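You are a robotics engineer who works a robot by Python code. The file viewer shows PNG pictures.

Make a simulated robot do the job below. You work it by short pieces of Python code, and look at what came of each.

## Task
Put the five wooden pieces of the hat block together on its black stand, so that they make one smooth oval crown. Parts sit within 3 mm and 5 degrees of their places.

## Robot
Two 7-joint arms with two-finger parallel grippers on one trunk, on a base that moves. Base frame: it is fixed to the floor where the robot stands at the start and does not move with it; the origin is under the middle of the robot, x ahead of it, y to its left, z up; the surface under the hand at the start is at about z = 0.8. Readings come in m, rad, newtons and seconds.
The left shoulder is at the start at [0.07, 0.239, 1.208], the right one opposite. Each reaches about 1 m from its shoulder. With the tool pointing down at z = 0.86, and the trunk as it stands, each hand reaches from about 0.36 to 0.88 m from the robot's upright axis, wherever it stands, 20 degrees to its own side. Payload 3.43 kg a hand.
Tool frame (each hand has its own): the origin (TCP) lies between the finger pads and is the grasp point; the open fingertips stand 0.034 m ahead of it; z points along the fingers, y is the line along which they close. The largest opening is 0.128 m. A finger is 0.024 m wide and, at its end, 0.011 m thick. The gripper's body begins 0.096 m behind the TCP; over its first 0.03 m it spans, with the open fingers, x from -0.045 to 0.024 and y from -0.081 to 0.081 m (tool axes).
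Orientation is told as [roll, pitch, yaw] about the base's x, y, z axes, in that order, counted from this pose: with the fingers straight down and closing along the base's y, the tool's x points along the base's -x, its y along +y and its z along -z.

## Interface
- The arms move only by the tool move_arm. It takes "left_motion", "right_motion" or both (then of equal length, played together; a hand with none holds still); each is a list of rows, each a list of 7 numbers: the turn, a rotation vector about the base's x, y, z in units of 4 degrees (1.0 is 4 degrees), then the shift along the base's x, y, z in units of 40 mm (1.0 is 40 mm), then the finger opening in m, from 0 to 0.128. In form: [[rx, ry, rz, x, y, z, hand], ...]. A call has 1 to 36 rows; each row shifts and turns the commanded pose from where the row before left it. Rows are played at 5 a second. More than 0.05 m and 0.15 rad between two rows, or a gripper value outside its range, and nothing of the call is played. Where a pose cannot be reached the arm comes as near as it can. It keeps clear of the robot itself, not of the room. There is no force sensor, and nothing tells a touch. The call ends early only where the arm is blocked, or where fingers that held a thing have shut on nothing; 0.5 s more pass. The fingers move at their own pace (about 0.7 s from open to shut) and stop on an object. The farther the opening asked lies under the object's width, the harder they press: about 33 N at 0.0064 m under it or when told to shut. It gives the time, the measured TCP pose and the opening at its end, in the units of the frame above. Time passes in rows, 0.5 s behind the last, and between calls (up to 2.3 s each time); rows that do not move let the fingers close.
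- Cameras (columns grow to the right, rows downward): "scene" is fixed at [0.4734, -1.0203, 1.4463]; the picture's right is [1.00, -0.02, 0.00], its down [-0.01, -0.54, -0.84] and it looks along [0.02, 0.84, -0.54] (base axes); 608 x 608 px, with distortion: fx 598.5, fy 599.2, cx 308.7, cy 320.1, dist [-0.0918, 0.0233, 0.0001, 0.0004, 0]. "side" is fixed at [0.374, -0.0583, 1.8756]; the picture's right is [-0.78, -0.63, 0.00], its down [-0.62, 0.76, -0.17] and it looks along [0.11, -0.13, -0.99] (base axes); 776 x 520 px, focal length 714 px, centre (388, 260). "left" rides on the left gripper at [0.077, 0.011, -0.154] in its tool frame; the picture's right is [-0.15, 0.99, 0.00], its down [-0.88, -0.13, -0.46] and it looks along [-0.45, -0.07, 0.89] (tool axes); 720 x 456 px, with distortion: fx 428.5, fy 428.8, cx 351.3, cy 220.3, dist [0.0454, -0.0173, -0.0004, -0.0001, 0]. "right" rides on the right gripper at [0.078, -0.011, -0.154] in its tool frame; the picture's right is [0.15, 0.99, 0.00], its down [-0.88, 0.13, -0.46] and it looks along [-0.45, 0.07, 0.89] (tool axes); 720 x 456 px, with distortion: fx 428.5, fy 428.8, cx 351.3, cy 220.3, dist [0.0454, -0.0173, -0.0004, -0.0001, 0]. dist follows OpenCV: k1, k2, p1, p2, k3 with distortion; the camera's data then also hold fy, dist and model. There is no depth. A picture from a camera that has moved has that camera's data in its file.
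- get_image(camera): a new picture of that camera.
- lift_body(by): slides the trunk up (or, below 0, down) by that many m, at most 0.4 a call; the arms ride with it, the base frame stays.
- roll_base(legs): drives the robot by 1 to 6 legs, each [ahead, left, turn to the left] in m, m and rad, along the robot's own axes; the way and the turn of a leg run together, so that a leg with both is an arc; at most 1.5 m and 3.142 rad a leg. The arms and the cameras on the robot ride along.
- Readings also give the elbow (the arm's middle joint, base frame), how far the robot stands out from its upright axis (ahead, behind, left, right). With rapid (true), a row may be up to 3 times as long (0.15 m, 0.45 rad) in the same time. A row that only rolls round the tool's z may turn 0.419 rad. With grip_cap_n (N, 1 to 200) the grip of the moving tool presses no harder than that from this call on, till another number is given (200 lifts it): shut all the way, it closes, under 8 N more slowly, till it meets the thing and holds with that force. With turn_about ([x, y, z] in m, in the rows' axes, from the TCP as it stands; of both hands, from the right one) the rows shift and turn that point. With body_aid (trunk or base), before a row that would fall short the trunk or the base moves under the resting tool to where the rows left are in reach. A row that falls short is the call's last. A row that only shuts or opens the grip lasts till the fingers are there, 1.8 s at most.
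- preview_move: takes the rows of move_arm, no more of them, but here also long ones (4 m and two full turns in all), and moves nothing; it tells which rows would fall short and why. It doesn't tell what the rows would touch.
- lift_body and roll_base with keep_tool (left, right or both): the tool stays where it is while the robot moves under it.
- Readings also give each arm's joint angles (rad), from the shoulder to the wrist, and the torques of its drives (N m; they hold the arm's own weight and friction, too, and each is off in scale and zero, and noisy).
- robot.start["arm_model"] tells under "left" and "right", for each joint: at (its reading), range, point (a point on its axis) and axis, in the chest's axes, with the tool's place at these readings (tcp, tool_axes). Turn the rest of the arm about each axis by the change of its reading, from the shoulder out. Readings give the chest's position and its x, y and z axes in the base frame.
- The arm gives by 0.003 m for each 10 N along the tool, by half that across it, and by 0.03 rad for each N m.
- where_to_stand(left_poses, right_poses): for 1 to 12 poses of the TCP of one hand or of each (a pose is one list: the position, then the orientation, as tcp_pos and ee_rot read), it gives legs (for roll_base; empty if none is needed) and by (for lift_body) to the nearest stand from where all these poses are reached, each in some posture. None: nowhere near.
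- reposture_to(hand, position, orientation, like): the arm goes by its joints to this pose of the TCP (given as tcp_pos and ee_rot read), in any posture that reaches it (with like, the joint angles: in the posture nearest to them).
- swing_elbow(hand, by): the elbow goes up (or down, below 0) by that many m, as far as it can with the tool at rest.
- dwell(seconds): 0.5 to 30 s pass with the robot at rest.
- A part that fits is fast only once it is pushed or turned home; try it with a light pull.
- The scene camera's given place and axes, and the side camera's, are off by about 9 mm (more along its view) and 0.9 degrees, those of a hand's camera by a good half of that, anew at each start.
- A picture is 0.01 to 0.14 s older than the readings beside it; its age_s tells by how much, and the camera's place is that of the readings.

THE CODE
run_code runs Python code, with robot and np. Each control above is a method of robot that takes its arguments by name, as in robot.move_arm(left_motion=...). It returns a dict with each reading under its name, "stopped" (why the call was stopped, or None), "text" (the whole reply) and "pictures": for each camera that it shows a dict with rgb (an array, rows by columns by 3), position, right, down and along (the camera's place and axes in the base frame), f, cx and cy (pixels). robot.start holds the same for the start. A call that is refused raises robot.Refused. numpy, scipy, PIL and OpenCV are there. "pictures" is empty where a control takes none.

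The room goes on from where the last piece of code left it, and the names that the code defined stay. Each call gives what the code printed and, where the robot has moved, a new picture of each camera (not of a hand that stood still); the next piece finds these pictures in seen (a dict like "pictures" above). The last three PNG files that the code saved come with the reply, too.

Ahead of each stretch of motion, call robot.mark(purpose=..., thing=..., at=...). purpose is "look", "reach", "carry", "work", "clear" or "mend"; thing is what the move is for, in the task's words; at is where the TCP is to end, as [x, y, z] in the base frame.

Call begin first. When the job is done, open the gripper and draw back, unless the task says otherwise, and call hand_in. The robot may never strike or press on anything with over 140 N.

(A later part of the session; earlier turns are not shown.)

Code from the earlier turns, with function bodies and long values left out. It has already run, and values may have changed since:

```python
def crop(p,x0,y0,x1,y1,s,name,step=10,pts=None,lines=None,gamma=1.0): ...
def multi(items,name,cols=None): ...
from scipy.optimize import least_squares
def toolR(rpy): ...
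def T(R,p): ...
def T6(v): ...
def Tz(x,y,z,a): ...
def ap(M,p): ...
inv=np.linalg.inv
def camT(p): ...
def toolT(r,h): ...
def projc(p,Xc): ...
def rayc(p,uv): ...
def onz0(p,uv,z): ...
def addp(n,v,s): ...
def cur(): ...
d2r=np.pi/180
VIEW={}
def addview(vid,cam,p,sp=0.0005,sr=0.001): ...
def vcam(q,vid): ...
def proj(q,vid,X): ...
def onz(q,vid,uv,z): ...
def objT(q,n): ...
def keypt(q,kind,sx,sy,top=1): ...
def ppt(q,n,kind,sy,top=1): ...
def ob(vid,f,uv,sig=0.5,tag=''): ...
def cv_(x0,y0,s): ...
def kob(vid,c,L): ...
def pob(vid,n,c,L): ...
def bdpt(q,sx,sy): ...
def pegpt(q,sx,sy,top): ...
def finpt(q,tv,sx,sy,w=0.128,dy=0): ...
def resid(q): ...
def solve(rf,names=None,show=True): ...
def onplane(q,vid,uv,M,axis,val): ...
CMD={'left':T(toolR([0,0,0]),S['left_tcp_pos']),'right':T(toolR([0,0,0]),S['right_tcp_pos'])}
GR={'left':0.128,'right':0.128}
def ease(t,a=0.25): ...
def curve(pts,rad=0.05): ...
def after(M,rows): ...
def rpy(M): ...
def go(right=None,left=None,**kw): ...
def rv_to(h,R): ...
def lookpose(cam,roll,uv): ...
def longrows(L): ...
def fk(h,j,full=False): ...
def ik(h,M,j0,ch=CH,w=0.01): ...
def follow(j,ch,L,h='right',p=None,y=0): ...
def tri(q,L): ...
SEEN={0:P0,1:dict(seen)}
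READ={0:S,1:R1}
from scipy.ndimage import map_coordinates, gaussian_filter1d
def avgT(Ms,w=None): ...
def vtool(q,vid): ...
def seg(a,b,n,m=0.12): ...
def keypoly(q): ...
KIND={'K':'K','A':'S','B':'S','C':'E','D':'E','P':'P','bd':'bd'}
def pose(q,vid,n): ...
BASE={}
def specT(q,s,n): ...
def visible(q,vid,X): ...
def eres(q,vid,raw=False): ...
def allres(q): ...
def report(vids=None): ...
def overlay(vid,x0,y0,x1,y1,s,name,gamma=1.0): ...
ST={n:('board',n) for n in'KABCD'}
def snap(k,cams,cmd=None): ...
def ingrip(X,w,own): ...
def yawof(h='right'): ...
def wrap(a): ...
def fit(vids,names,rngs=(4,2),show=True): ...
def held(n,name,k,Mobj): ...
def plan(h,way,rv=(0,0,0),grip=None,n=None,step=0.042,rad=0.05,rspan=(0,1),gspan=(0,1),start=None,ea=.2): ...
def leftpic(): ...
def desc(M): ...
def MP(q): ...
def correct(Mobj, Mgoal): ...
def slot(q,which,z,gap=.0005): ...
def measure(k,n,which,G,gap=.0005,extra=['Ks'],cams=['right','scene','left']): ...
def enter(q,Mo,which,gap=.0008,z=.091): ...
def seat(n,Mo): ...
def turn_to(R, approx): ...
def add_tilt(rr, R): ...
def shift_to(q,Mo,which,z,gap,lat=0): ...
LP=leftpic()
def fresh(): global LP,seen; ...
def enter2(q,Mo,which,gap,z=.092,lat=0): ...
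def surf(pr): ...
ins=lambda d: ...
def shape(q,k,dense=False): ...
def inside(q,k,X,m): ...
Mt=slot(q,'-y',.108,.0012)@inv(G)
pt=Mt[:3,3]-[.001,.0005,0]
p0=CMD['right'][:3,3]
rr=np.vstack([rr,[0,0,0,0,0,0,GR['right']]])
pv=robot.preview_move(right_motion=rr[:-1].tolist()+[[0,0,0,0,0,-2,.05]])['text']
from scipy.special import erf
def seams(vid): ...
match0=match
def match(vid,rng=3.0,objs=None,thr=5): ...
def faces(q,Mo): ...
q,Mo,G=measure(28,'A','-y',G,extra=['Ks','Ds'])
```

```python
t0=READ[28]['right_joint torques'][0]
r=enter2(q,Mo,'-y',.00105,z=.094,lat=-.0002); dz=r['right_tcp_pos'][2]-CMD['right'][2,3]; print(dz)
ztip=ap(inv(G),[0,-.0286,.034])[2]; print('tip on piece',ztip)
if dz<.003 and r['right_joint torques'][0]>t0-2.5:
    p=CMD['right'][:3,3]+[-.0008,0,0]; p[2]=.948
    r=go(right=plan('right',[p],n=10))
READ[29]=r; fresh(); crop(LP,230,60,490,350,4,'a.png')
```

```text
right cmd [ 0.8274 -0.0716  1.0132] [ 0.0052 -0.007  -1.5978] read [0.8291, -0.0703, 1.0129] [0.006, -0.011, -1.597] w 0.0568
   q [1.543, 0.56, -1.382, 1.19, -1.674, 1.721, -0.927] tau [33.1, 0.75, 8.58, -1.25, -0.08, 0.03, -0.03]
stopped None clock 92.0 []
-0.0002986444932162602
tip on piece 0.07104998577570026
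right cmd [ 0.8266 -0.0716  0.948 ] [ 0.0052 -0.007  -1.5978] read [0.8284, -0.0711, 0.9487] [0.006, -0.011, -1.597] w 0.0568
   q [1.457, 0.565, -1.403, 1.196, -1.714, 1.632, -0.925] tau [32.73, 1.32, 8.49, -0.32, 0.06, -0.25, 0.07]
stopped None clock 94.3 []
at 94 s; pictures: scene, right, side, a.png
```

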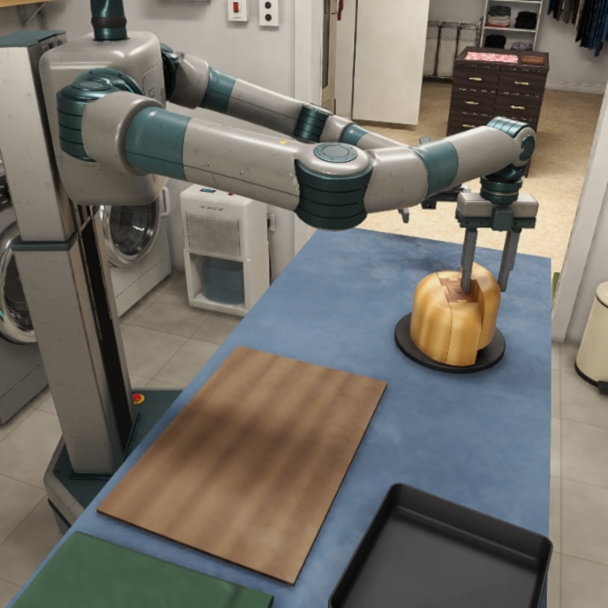

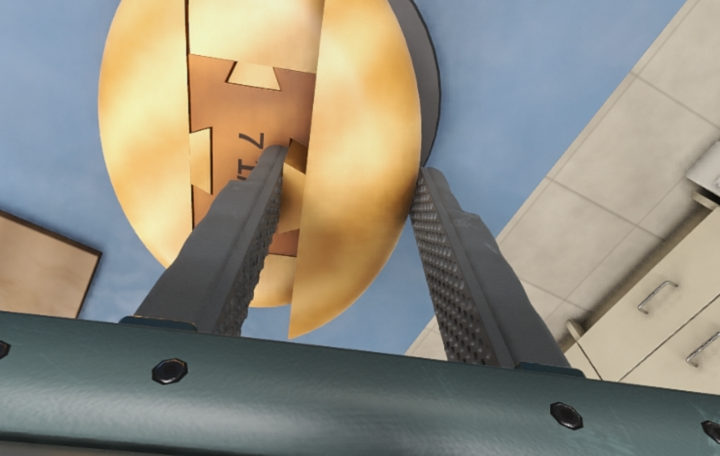

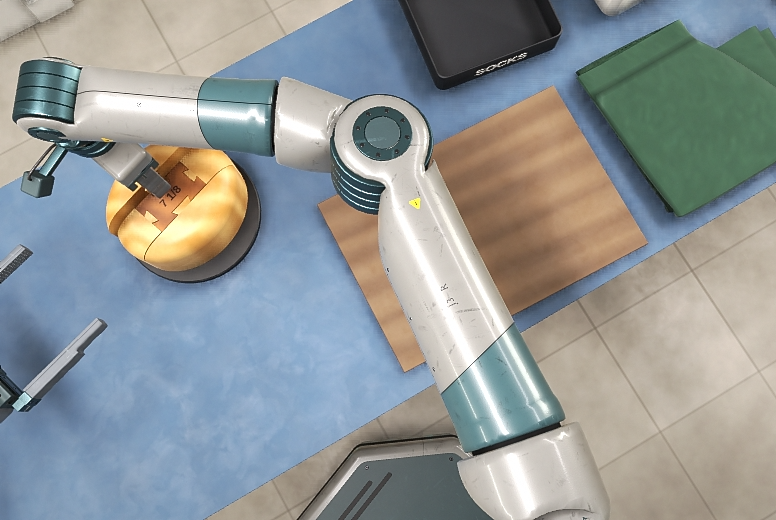

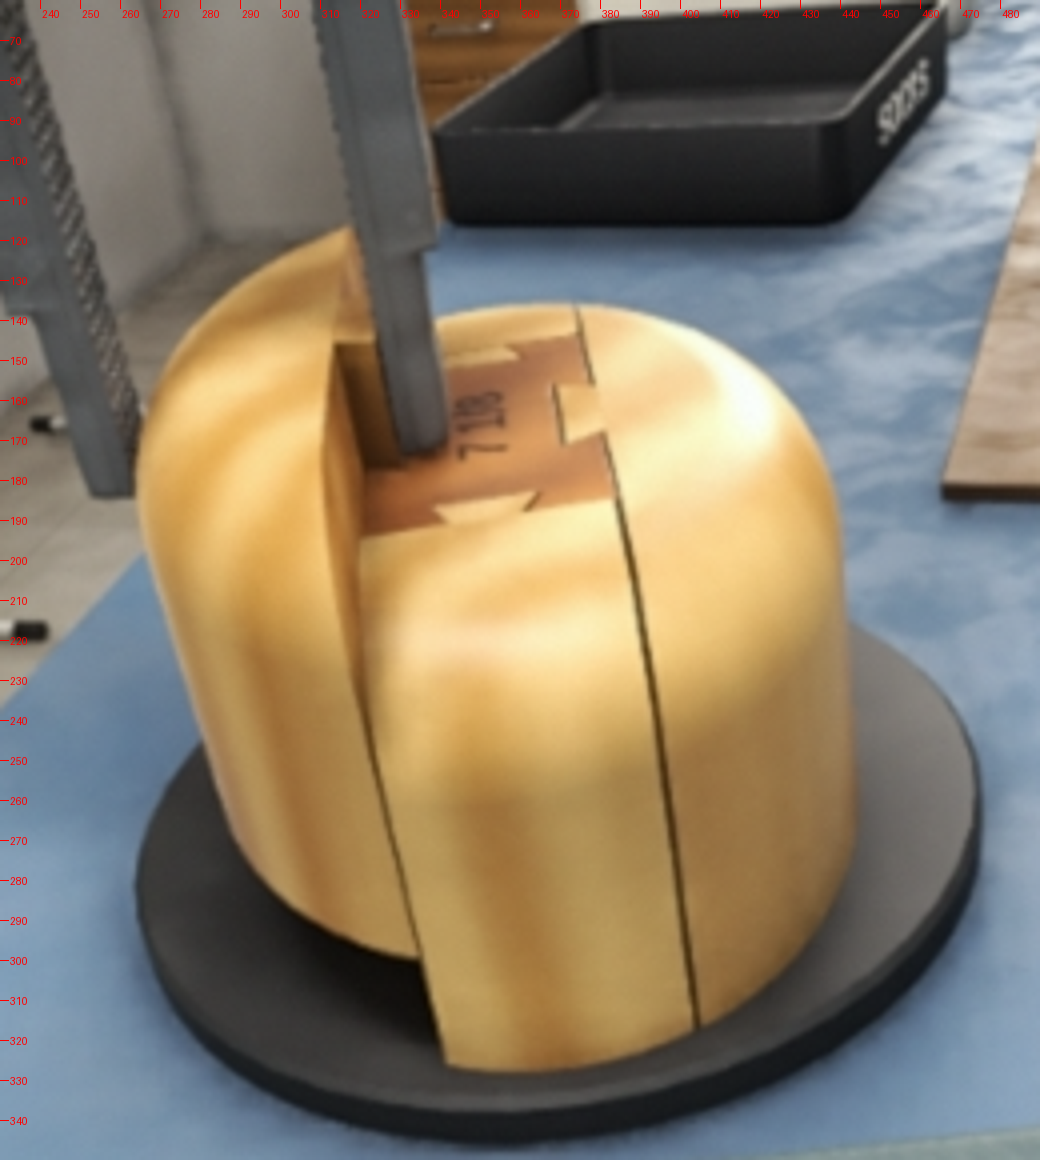

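```python
p0=CMD['right'][:3,3]
robot.mark(purpose='clear',thing='second side piece of the hat block',at=[p0[0],p0[1],.949])
READ[30]=go(right=[[0,0,0,0,0,0,.053],[0,0,0,0,0,0,.0565],[0,0,0,0,0,0,.060],[0,0,0,0,0,.03,.068]]); fresh(); crop(LP,230,60,490,350,4,'a.png')
```

```text
right cmd [ 0.8266 -0.0716  0.9492] [ 0.0052 -0.007  -1.5978] read [0.8287, -0.0708, 0.9488] [0.001, -0.009, -1.594] w 0.068
   q [1.459, 0.56, -1.403, 1.187, -1.71, 1.635, -0.934] tau [31.43, 0.89, 7.33, -0.89, 0.02, 0.11, -0.05]
stopped None clock 95.8 []
at 96 s; pictures: scene, right, side, a.png
```

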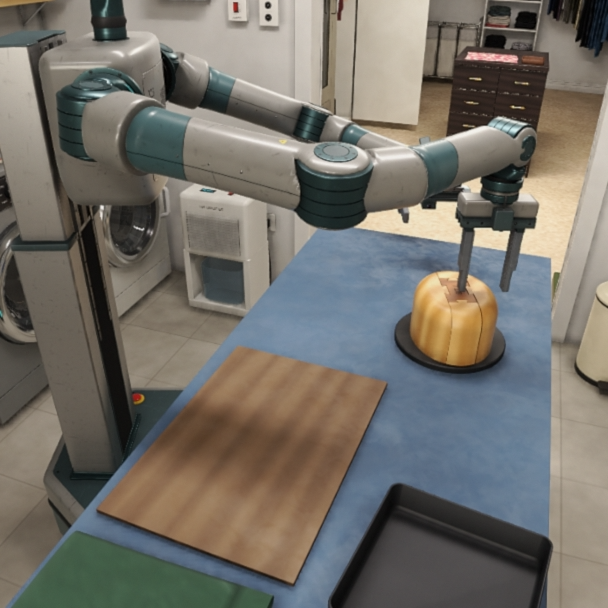

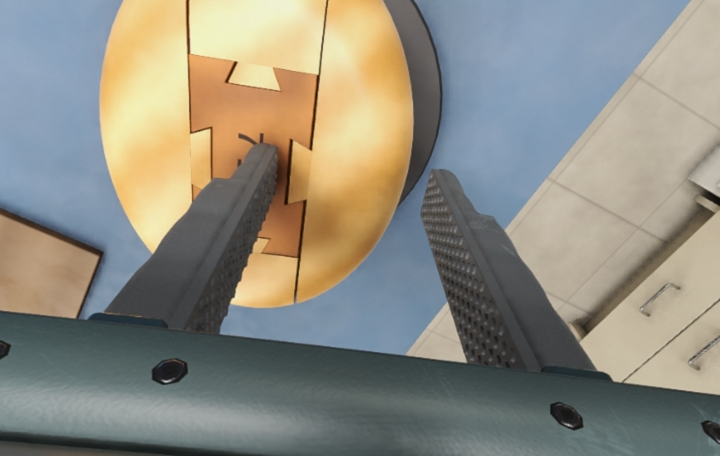

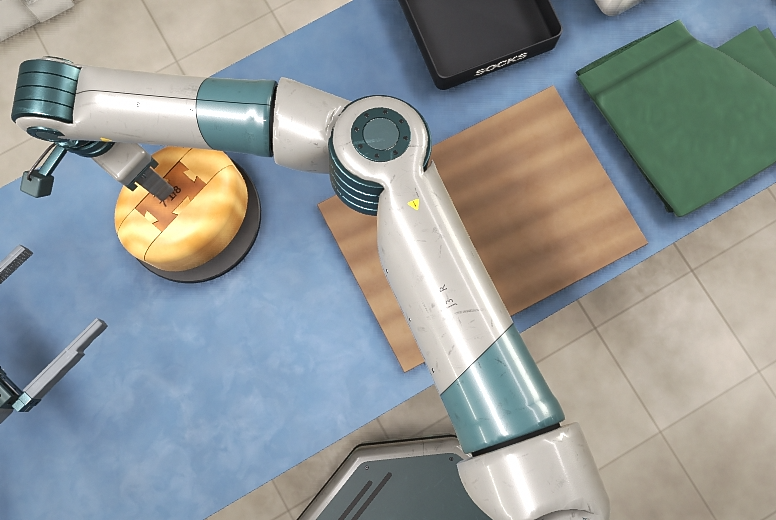

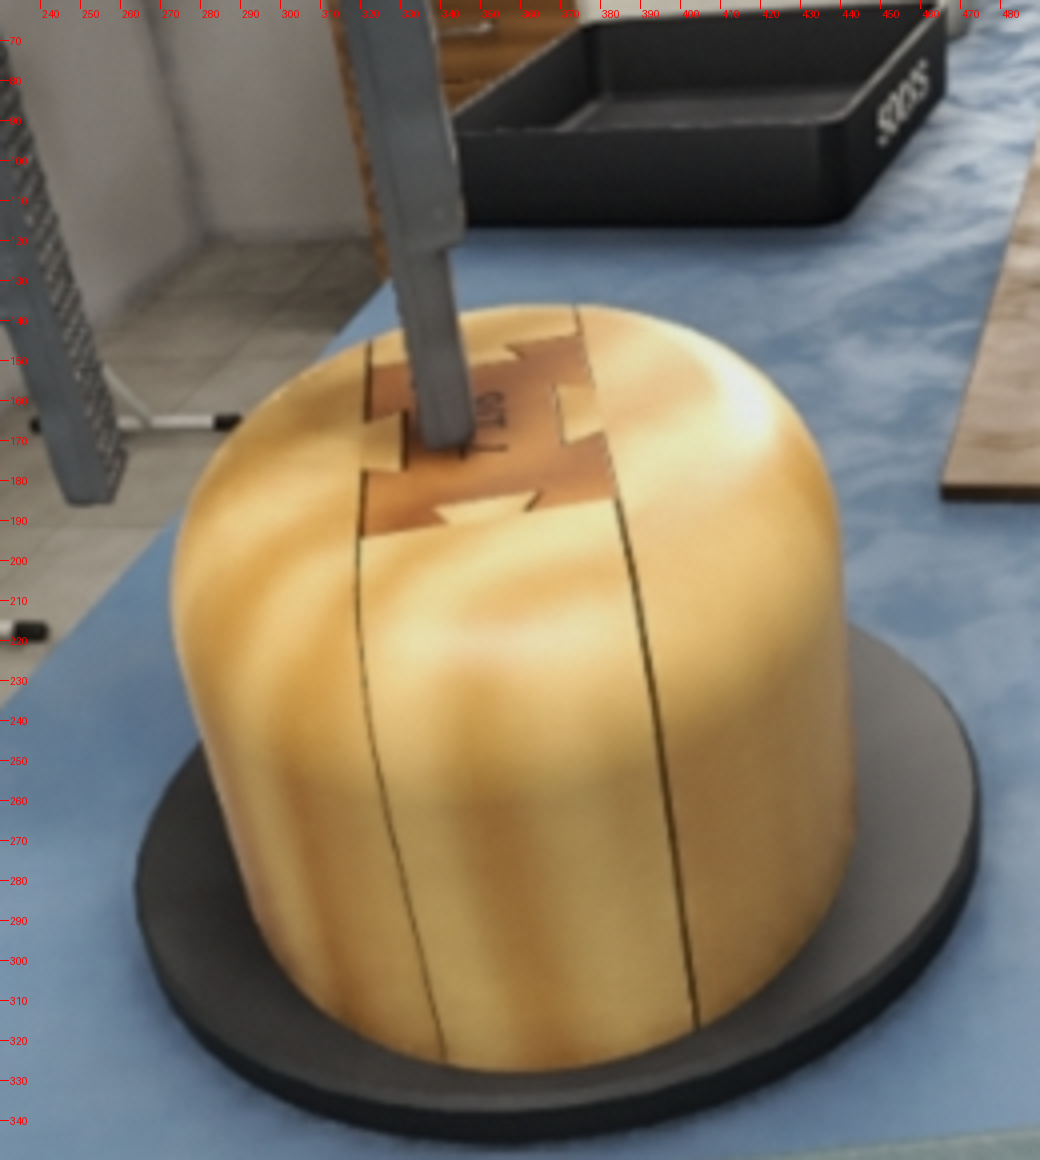

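```python
seat('A',slot(q,'-y',0,.0008)); SEEN[30]=dict(seen); SEEN[30]['left']=LP
p0=CMD['right'][:3,3]; e=np.array([.72,-.085,1.09])
rr=plan('right',[p0+[0,0,.07],e],grip=.128,n=9,gspan=(.25,.9),rad=.05)
lr=plan('left',[CMD['left'][:3,3]+[-.01,.06,.03]],n=9)
robot.mark(purpose='clear',thing='hat block',at=e.tolist())
READ[31]=go(right=rr,left=lr); fresh(); SEEN[31]=dict(seen); SEEN[31]['left']=LP
snap(30,['right','left']); snap(31,['right','scene','left'])
fit(['r30','l30','r31','sc31','l31'],['Ks','v_r30','v_l30','v_r31','v_l31'],(5,3,2),show=False)
q=cur(); print('centre piece on stand',desc(inv(MP(q))@specT(q,ST['K'],'K')))
print('seams mm',VIEW['r30']['seam'],VIEW['r31']['seam'])
crop(seen['right'],280,0,560,240,4,'a.png'); overlay('sc31',385,255,520,385,8,'b.png')
```

```text
right cmd [ 0.72  -0.085  1.09 ] [ 0.0052 -0.007  -1.5978] read [0.7218, -0.0828, 1.0906] [0.004, -0.009, -1.594] w 0.1273
   q [1.686, 0.771, -1.424, 1.625, -1.487, 1.794, -0.681] tau [26.09, -0.95, 8.35, -2.8, 0.02, 0.18, -0.06]
left cmd [0.772 0.191 1.013] [-0.1604  1.5033  1.3572] read [0.7707, 0.1937, 1.0145] [-0.128, 1.503, 1.396] w 0.1282
   q [1.169, 0.525, -1.333, 1.293, -0.37, 0.878, -1.618] tau [24.05, 0.07, 7.13, 4.56, 0.75, 0.18, -0.34]
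stopped None clock 98.2 []
rms 0.5203928393251888
rms 0.4242325170579514
rms 0.39614367592089883
r30 {'D': (2, 0.13), 'bd': (10, 0.07), 'K': (77, 0.16)}
l30 {'A': (14, 0.21), 'B': (11, 0.1), 'D': (8, 0.2), 'P': (31, 0.16), 'bd': (62, 0.29)}
r31 {'B': (9, 0.05), 'bd': (40, 0.08), 'K': (104, 0.19)}
sc31 {'A': (5, 0.21), 'B': (24, 0.1), 'C': (8, 0.06), 'P': (33, 0.28), 'bd': (100, 0.09)}
l31 {'A': (14, 0.16), 'B': (11, 0.08), 'D': (8, 0.16), 'P': (35, 0.18), 'bd': (74, 0.26)}
centre piece on stand [-0.49 -0.22  0.  ] mm  rpy [0.   0.   0.13] deg
seams mm {0: 1.23, 1: 0.14, 2: 0.65, 3: 0.74, 4: 0.81, 9: 0.8, 10: 0.19, 11: 0.89, 12: 1.64, 13: 0.34, 14: 1.57, 15: 0.27, 16: 1.37, 17: 0.19, 18: 0.22, 19: 0.37} {0: 1.23, 1: 0.18, 2: 0.49, 3: 0.72, 4: 0.69, 6: 0.46, 7: 0.44, 8: 0.78, 9: 0.74, 11: 0.78, 12: 1.63, 14: 1.63, 15: 0.25, 16: 1.4, 17: 0.21, 18: 0.21, 19: 0.37}
at 98 s; pictures: scene, right, left, side, a.png, b.png
```

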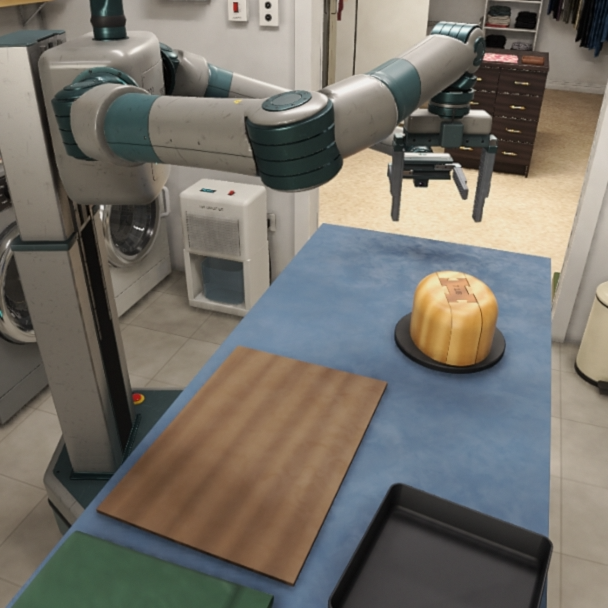

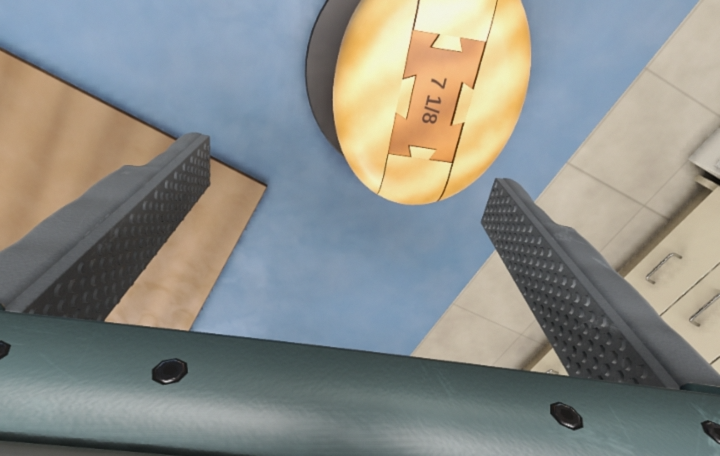

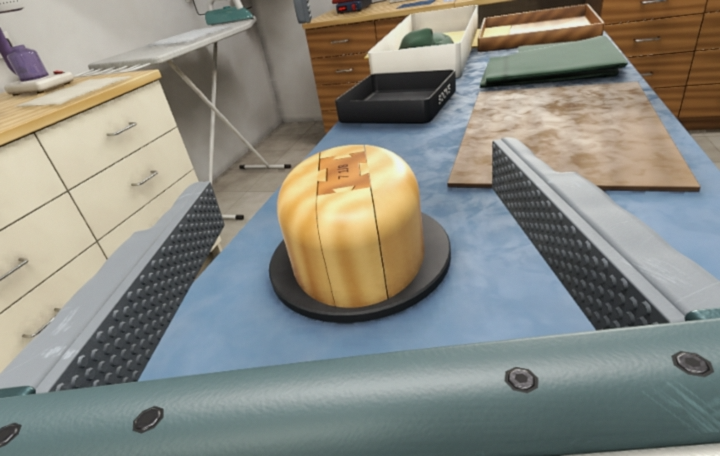

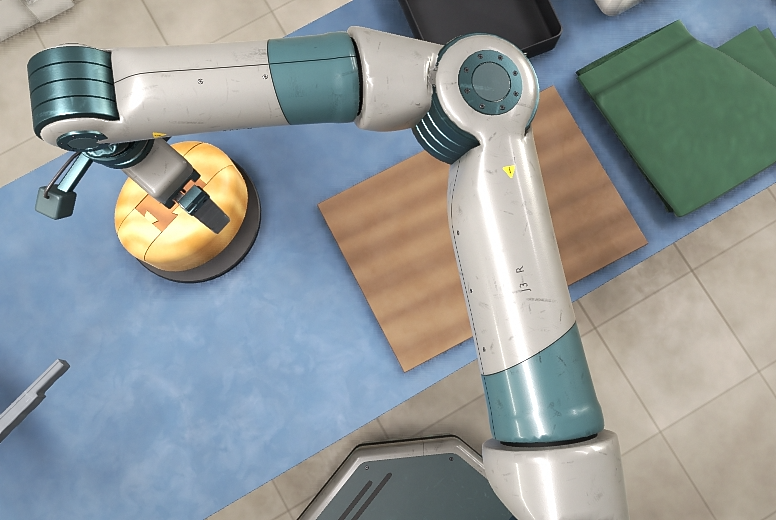

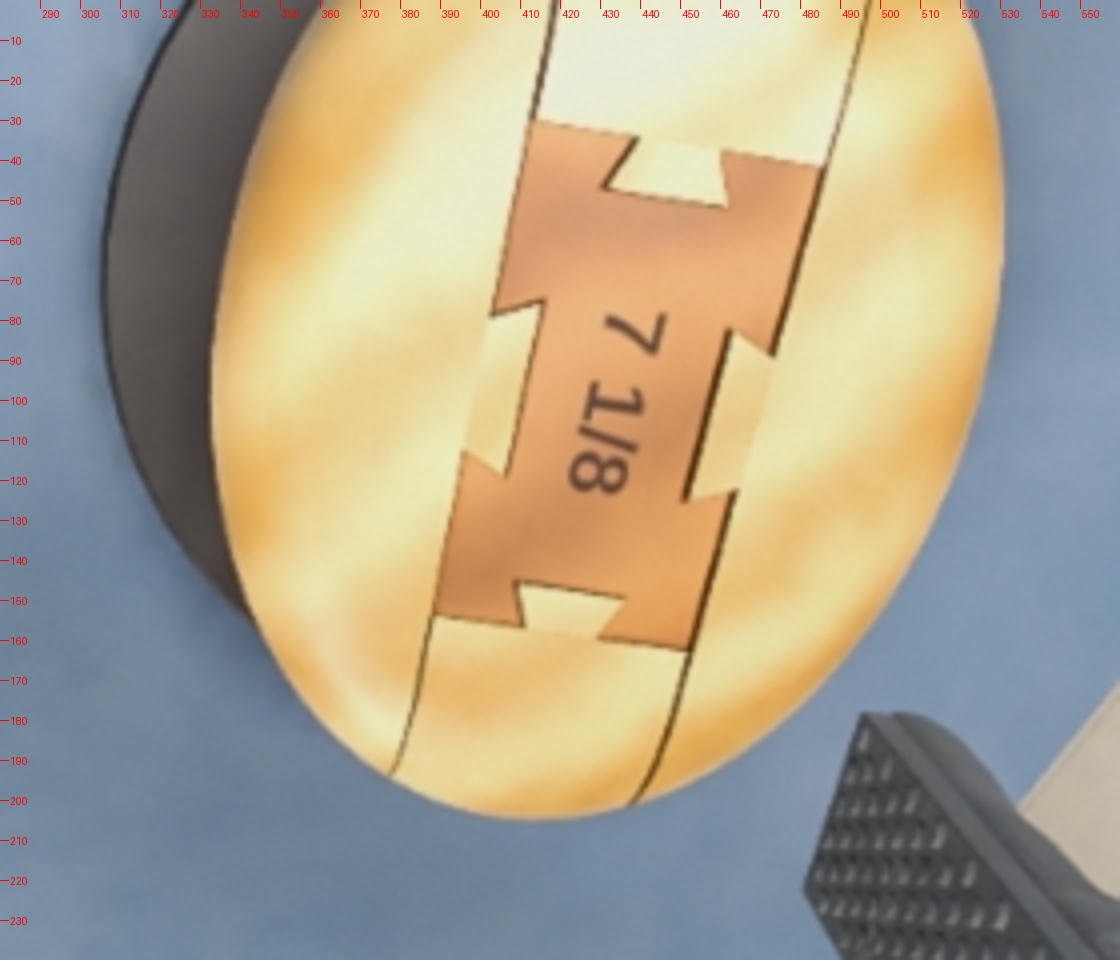

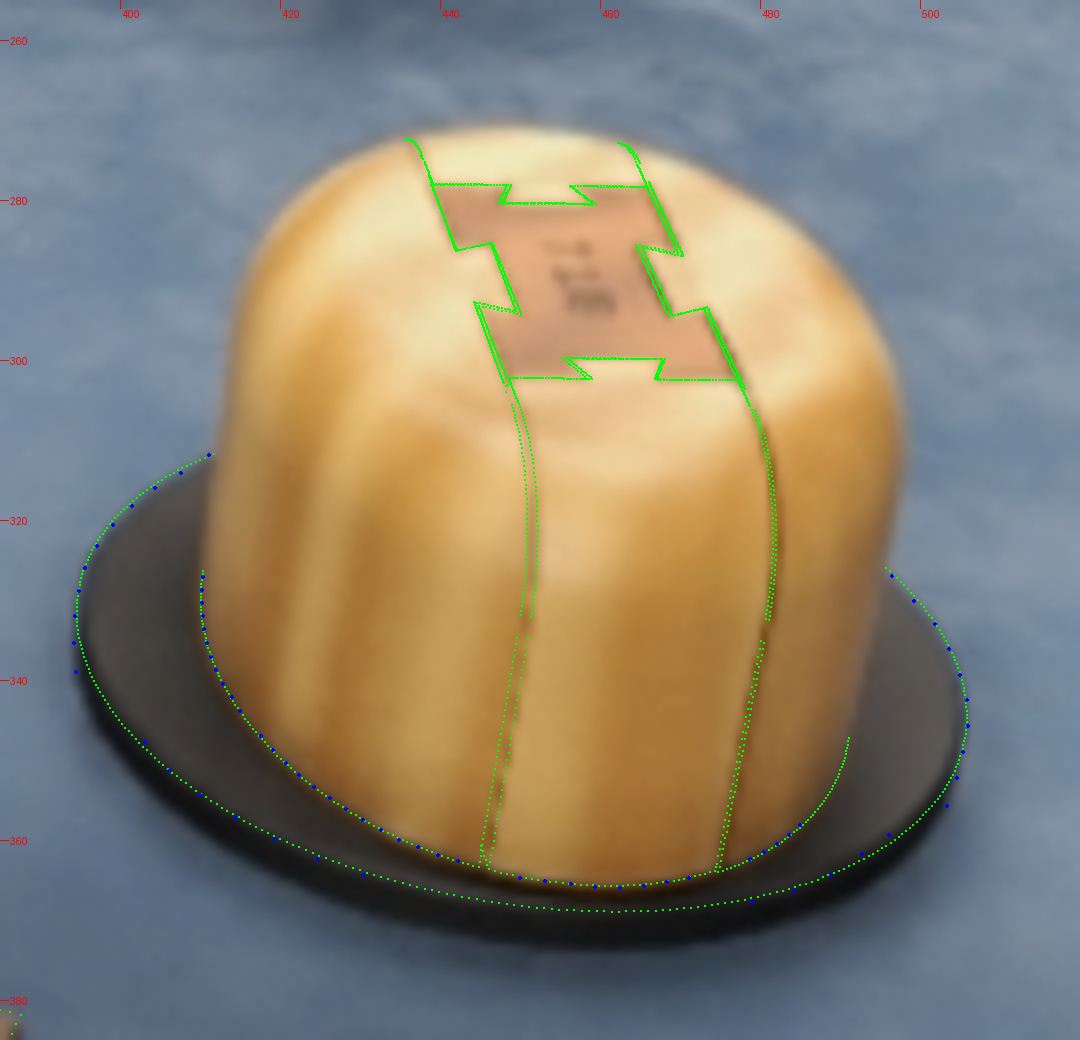

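Request:
hand_in()

```text
Handed in.
```

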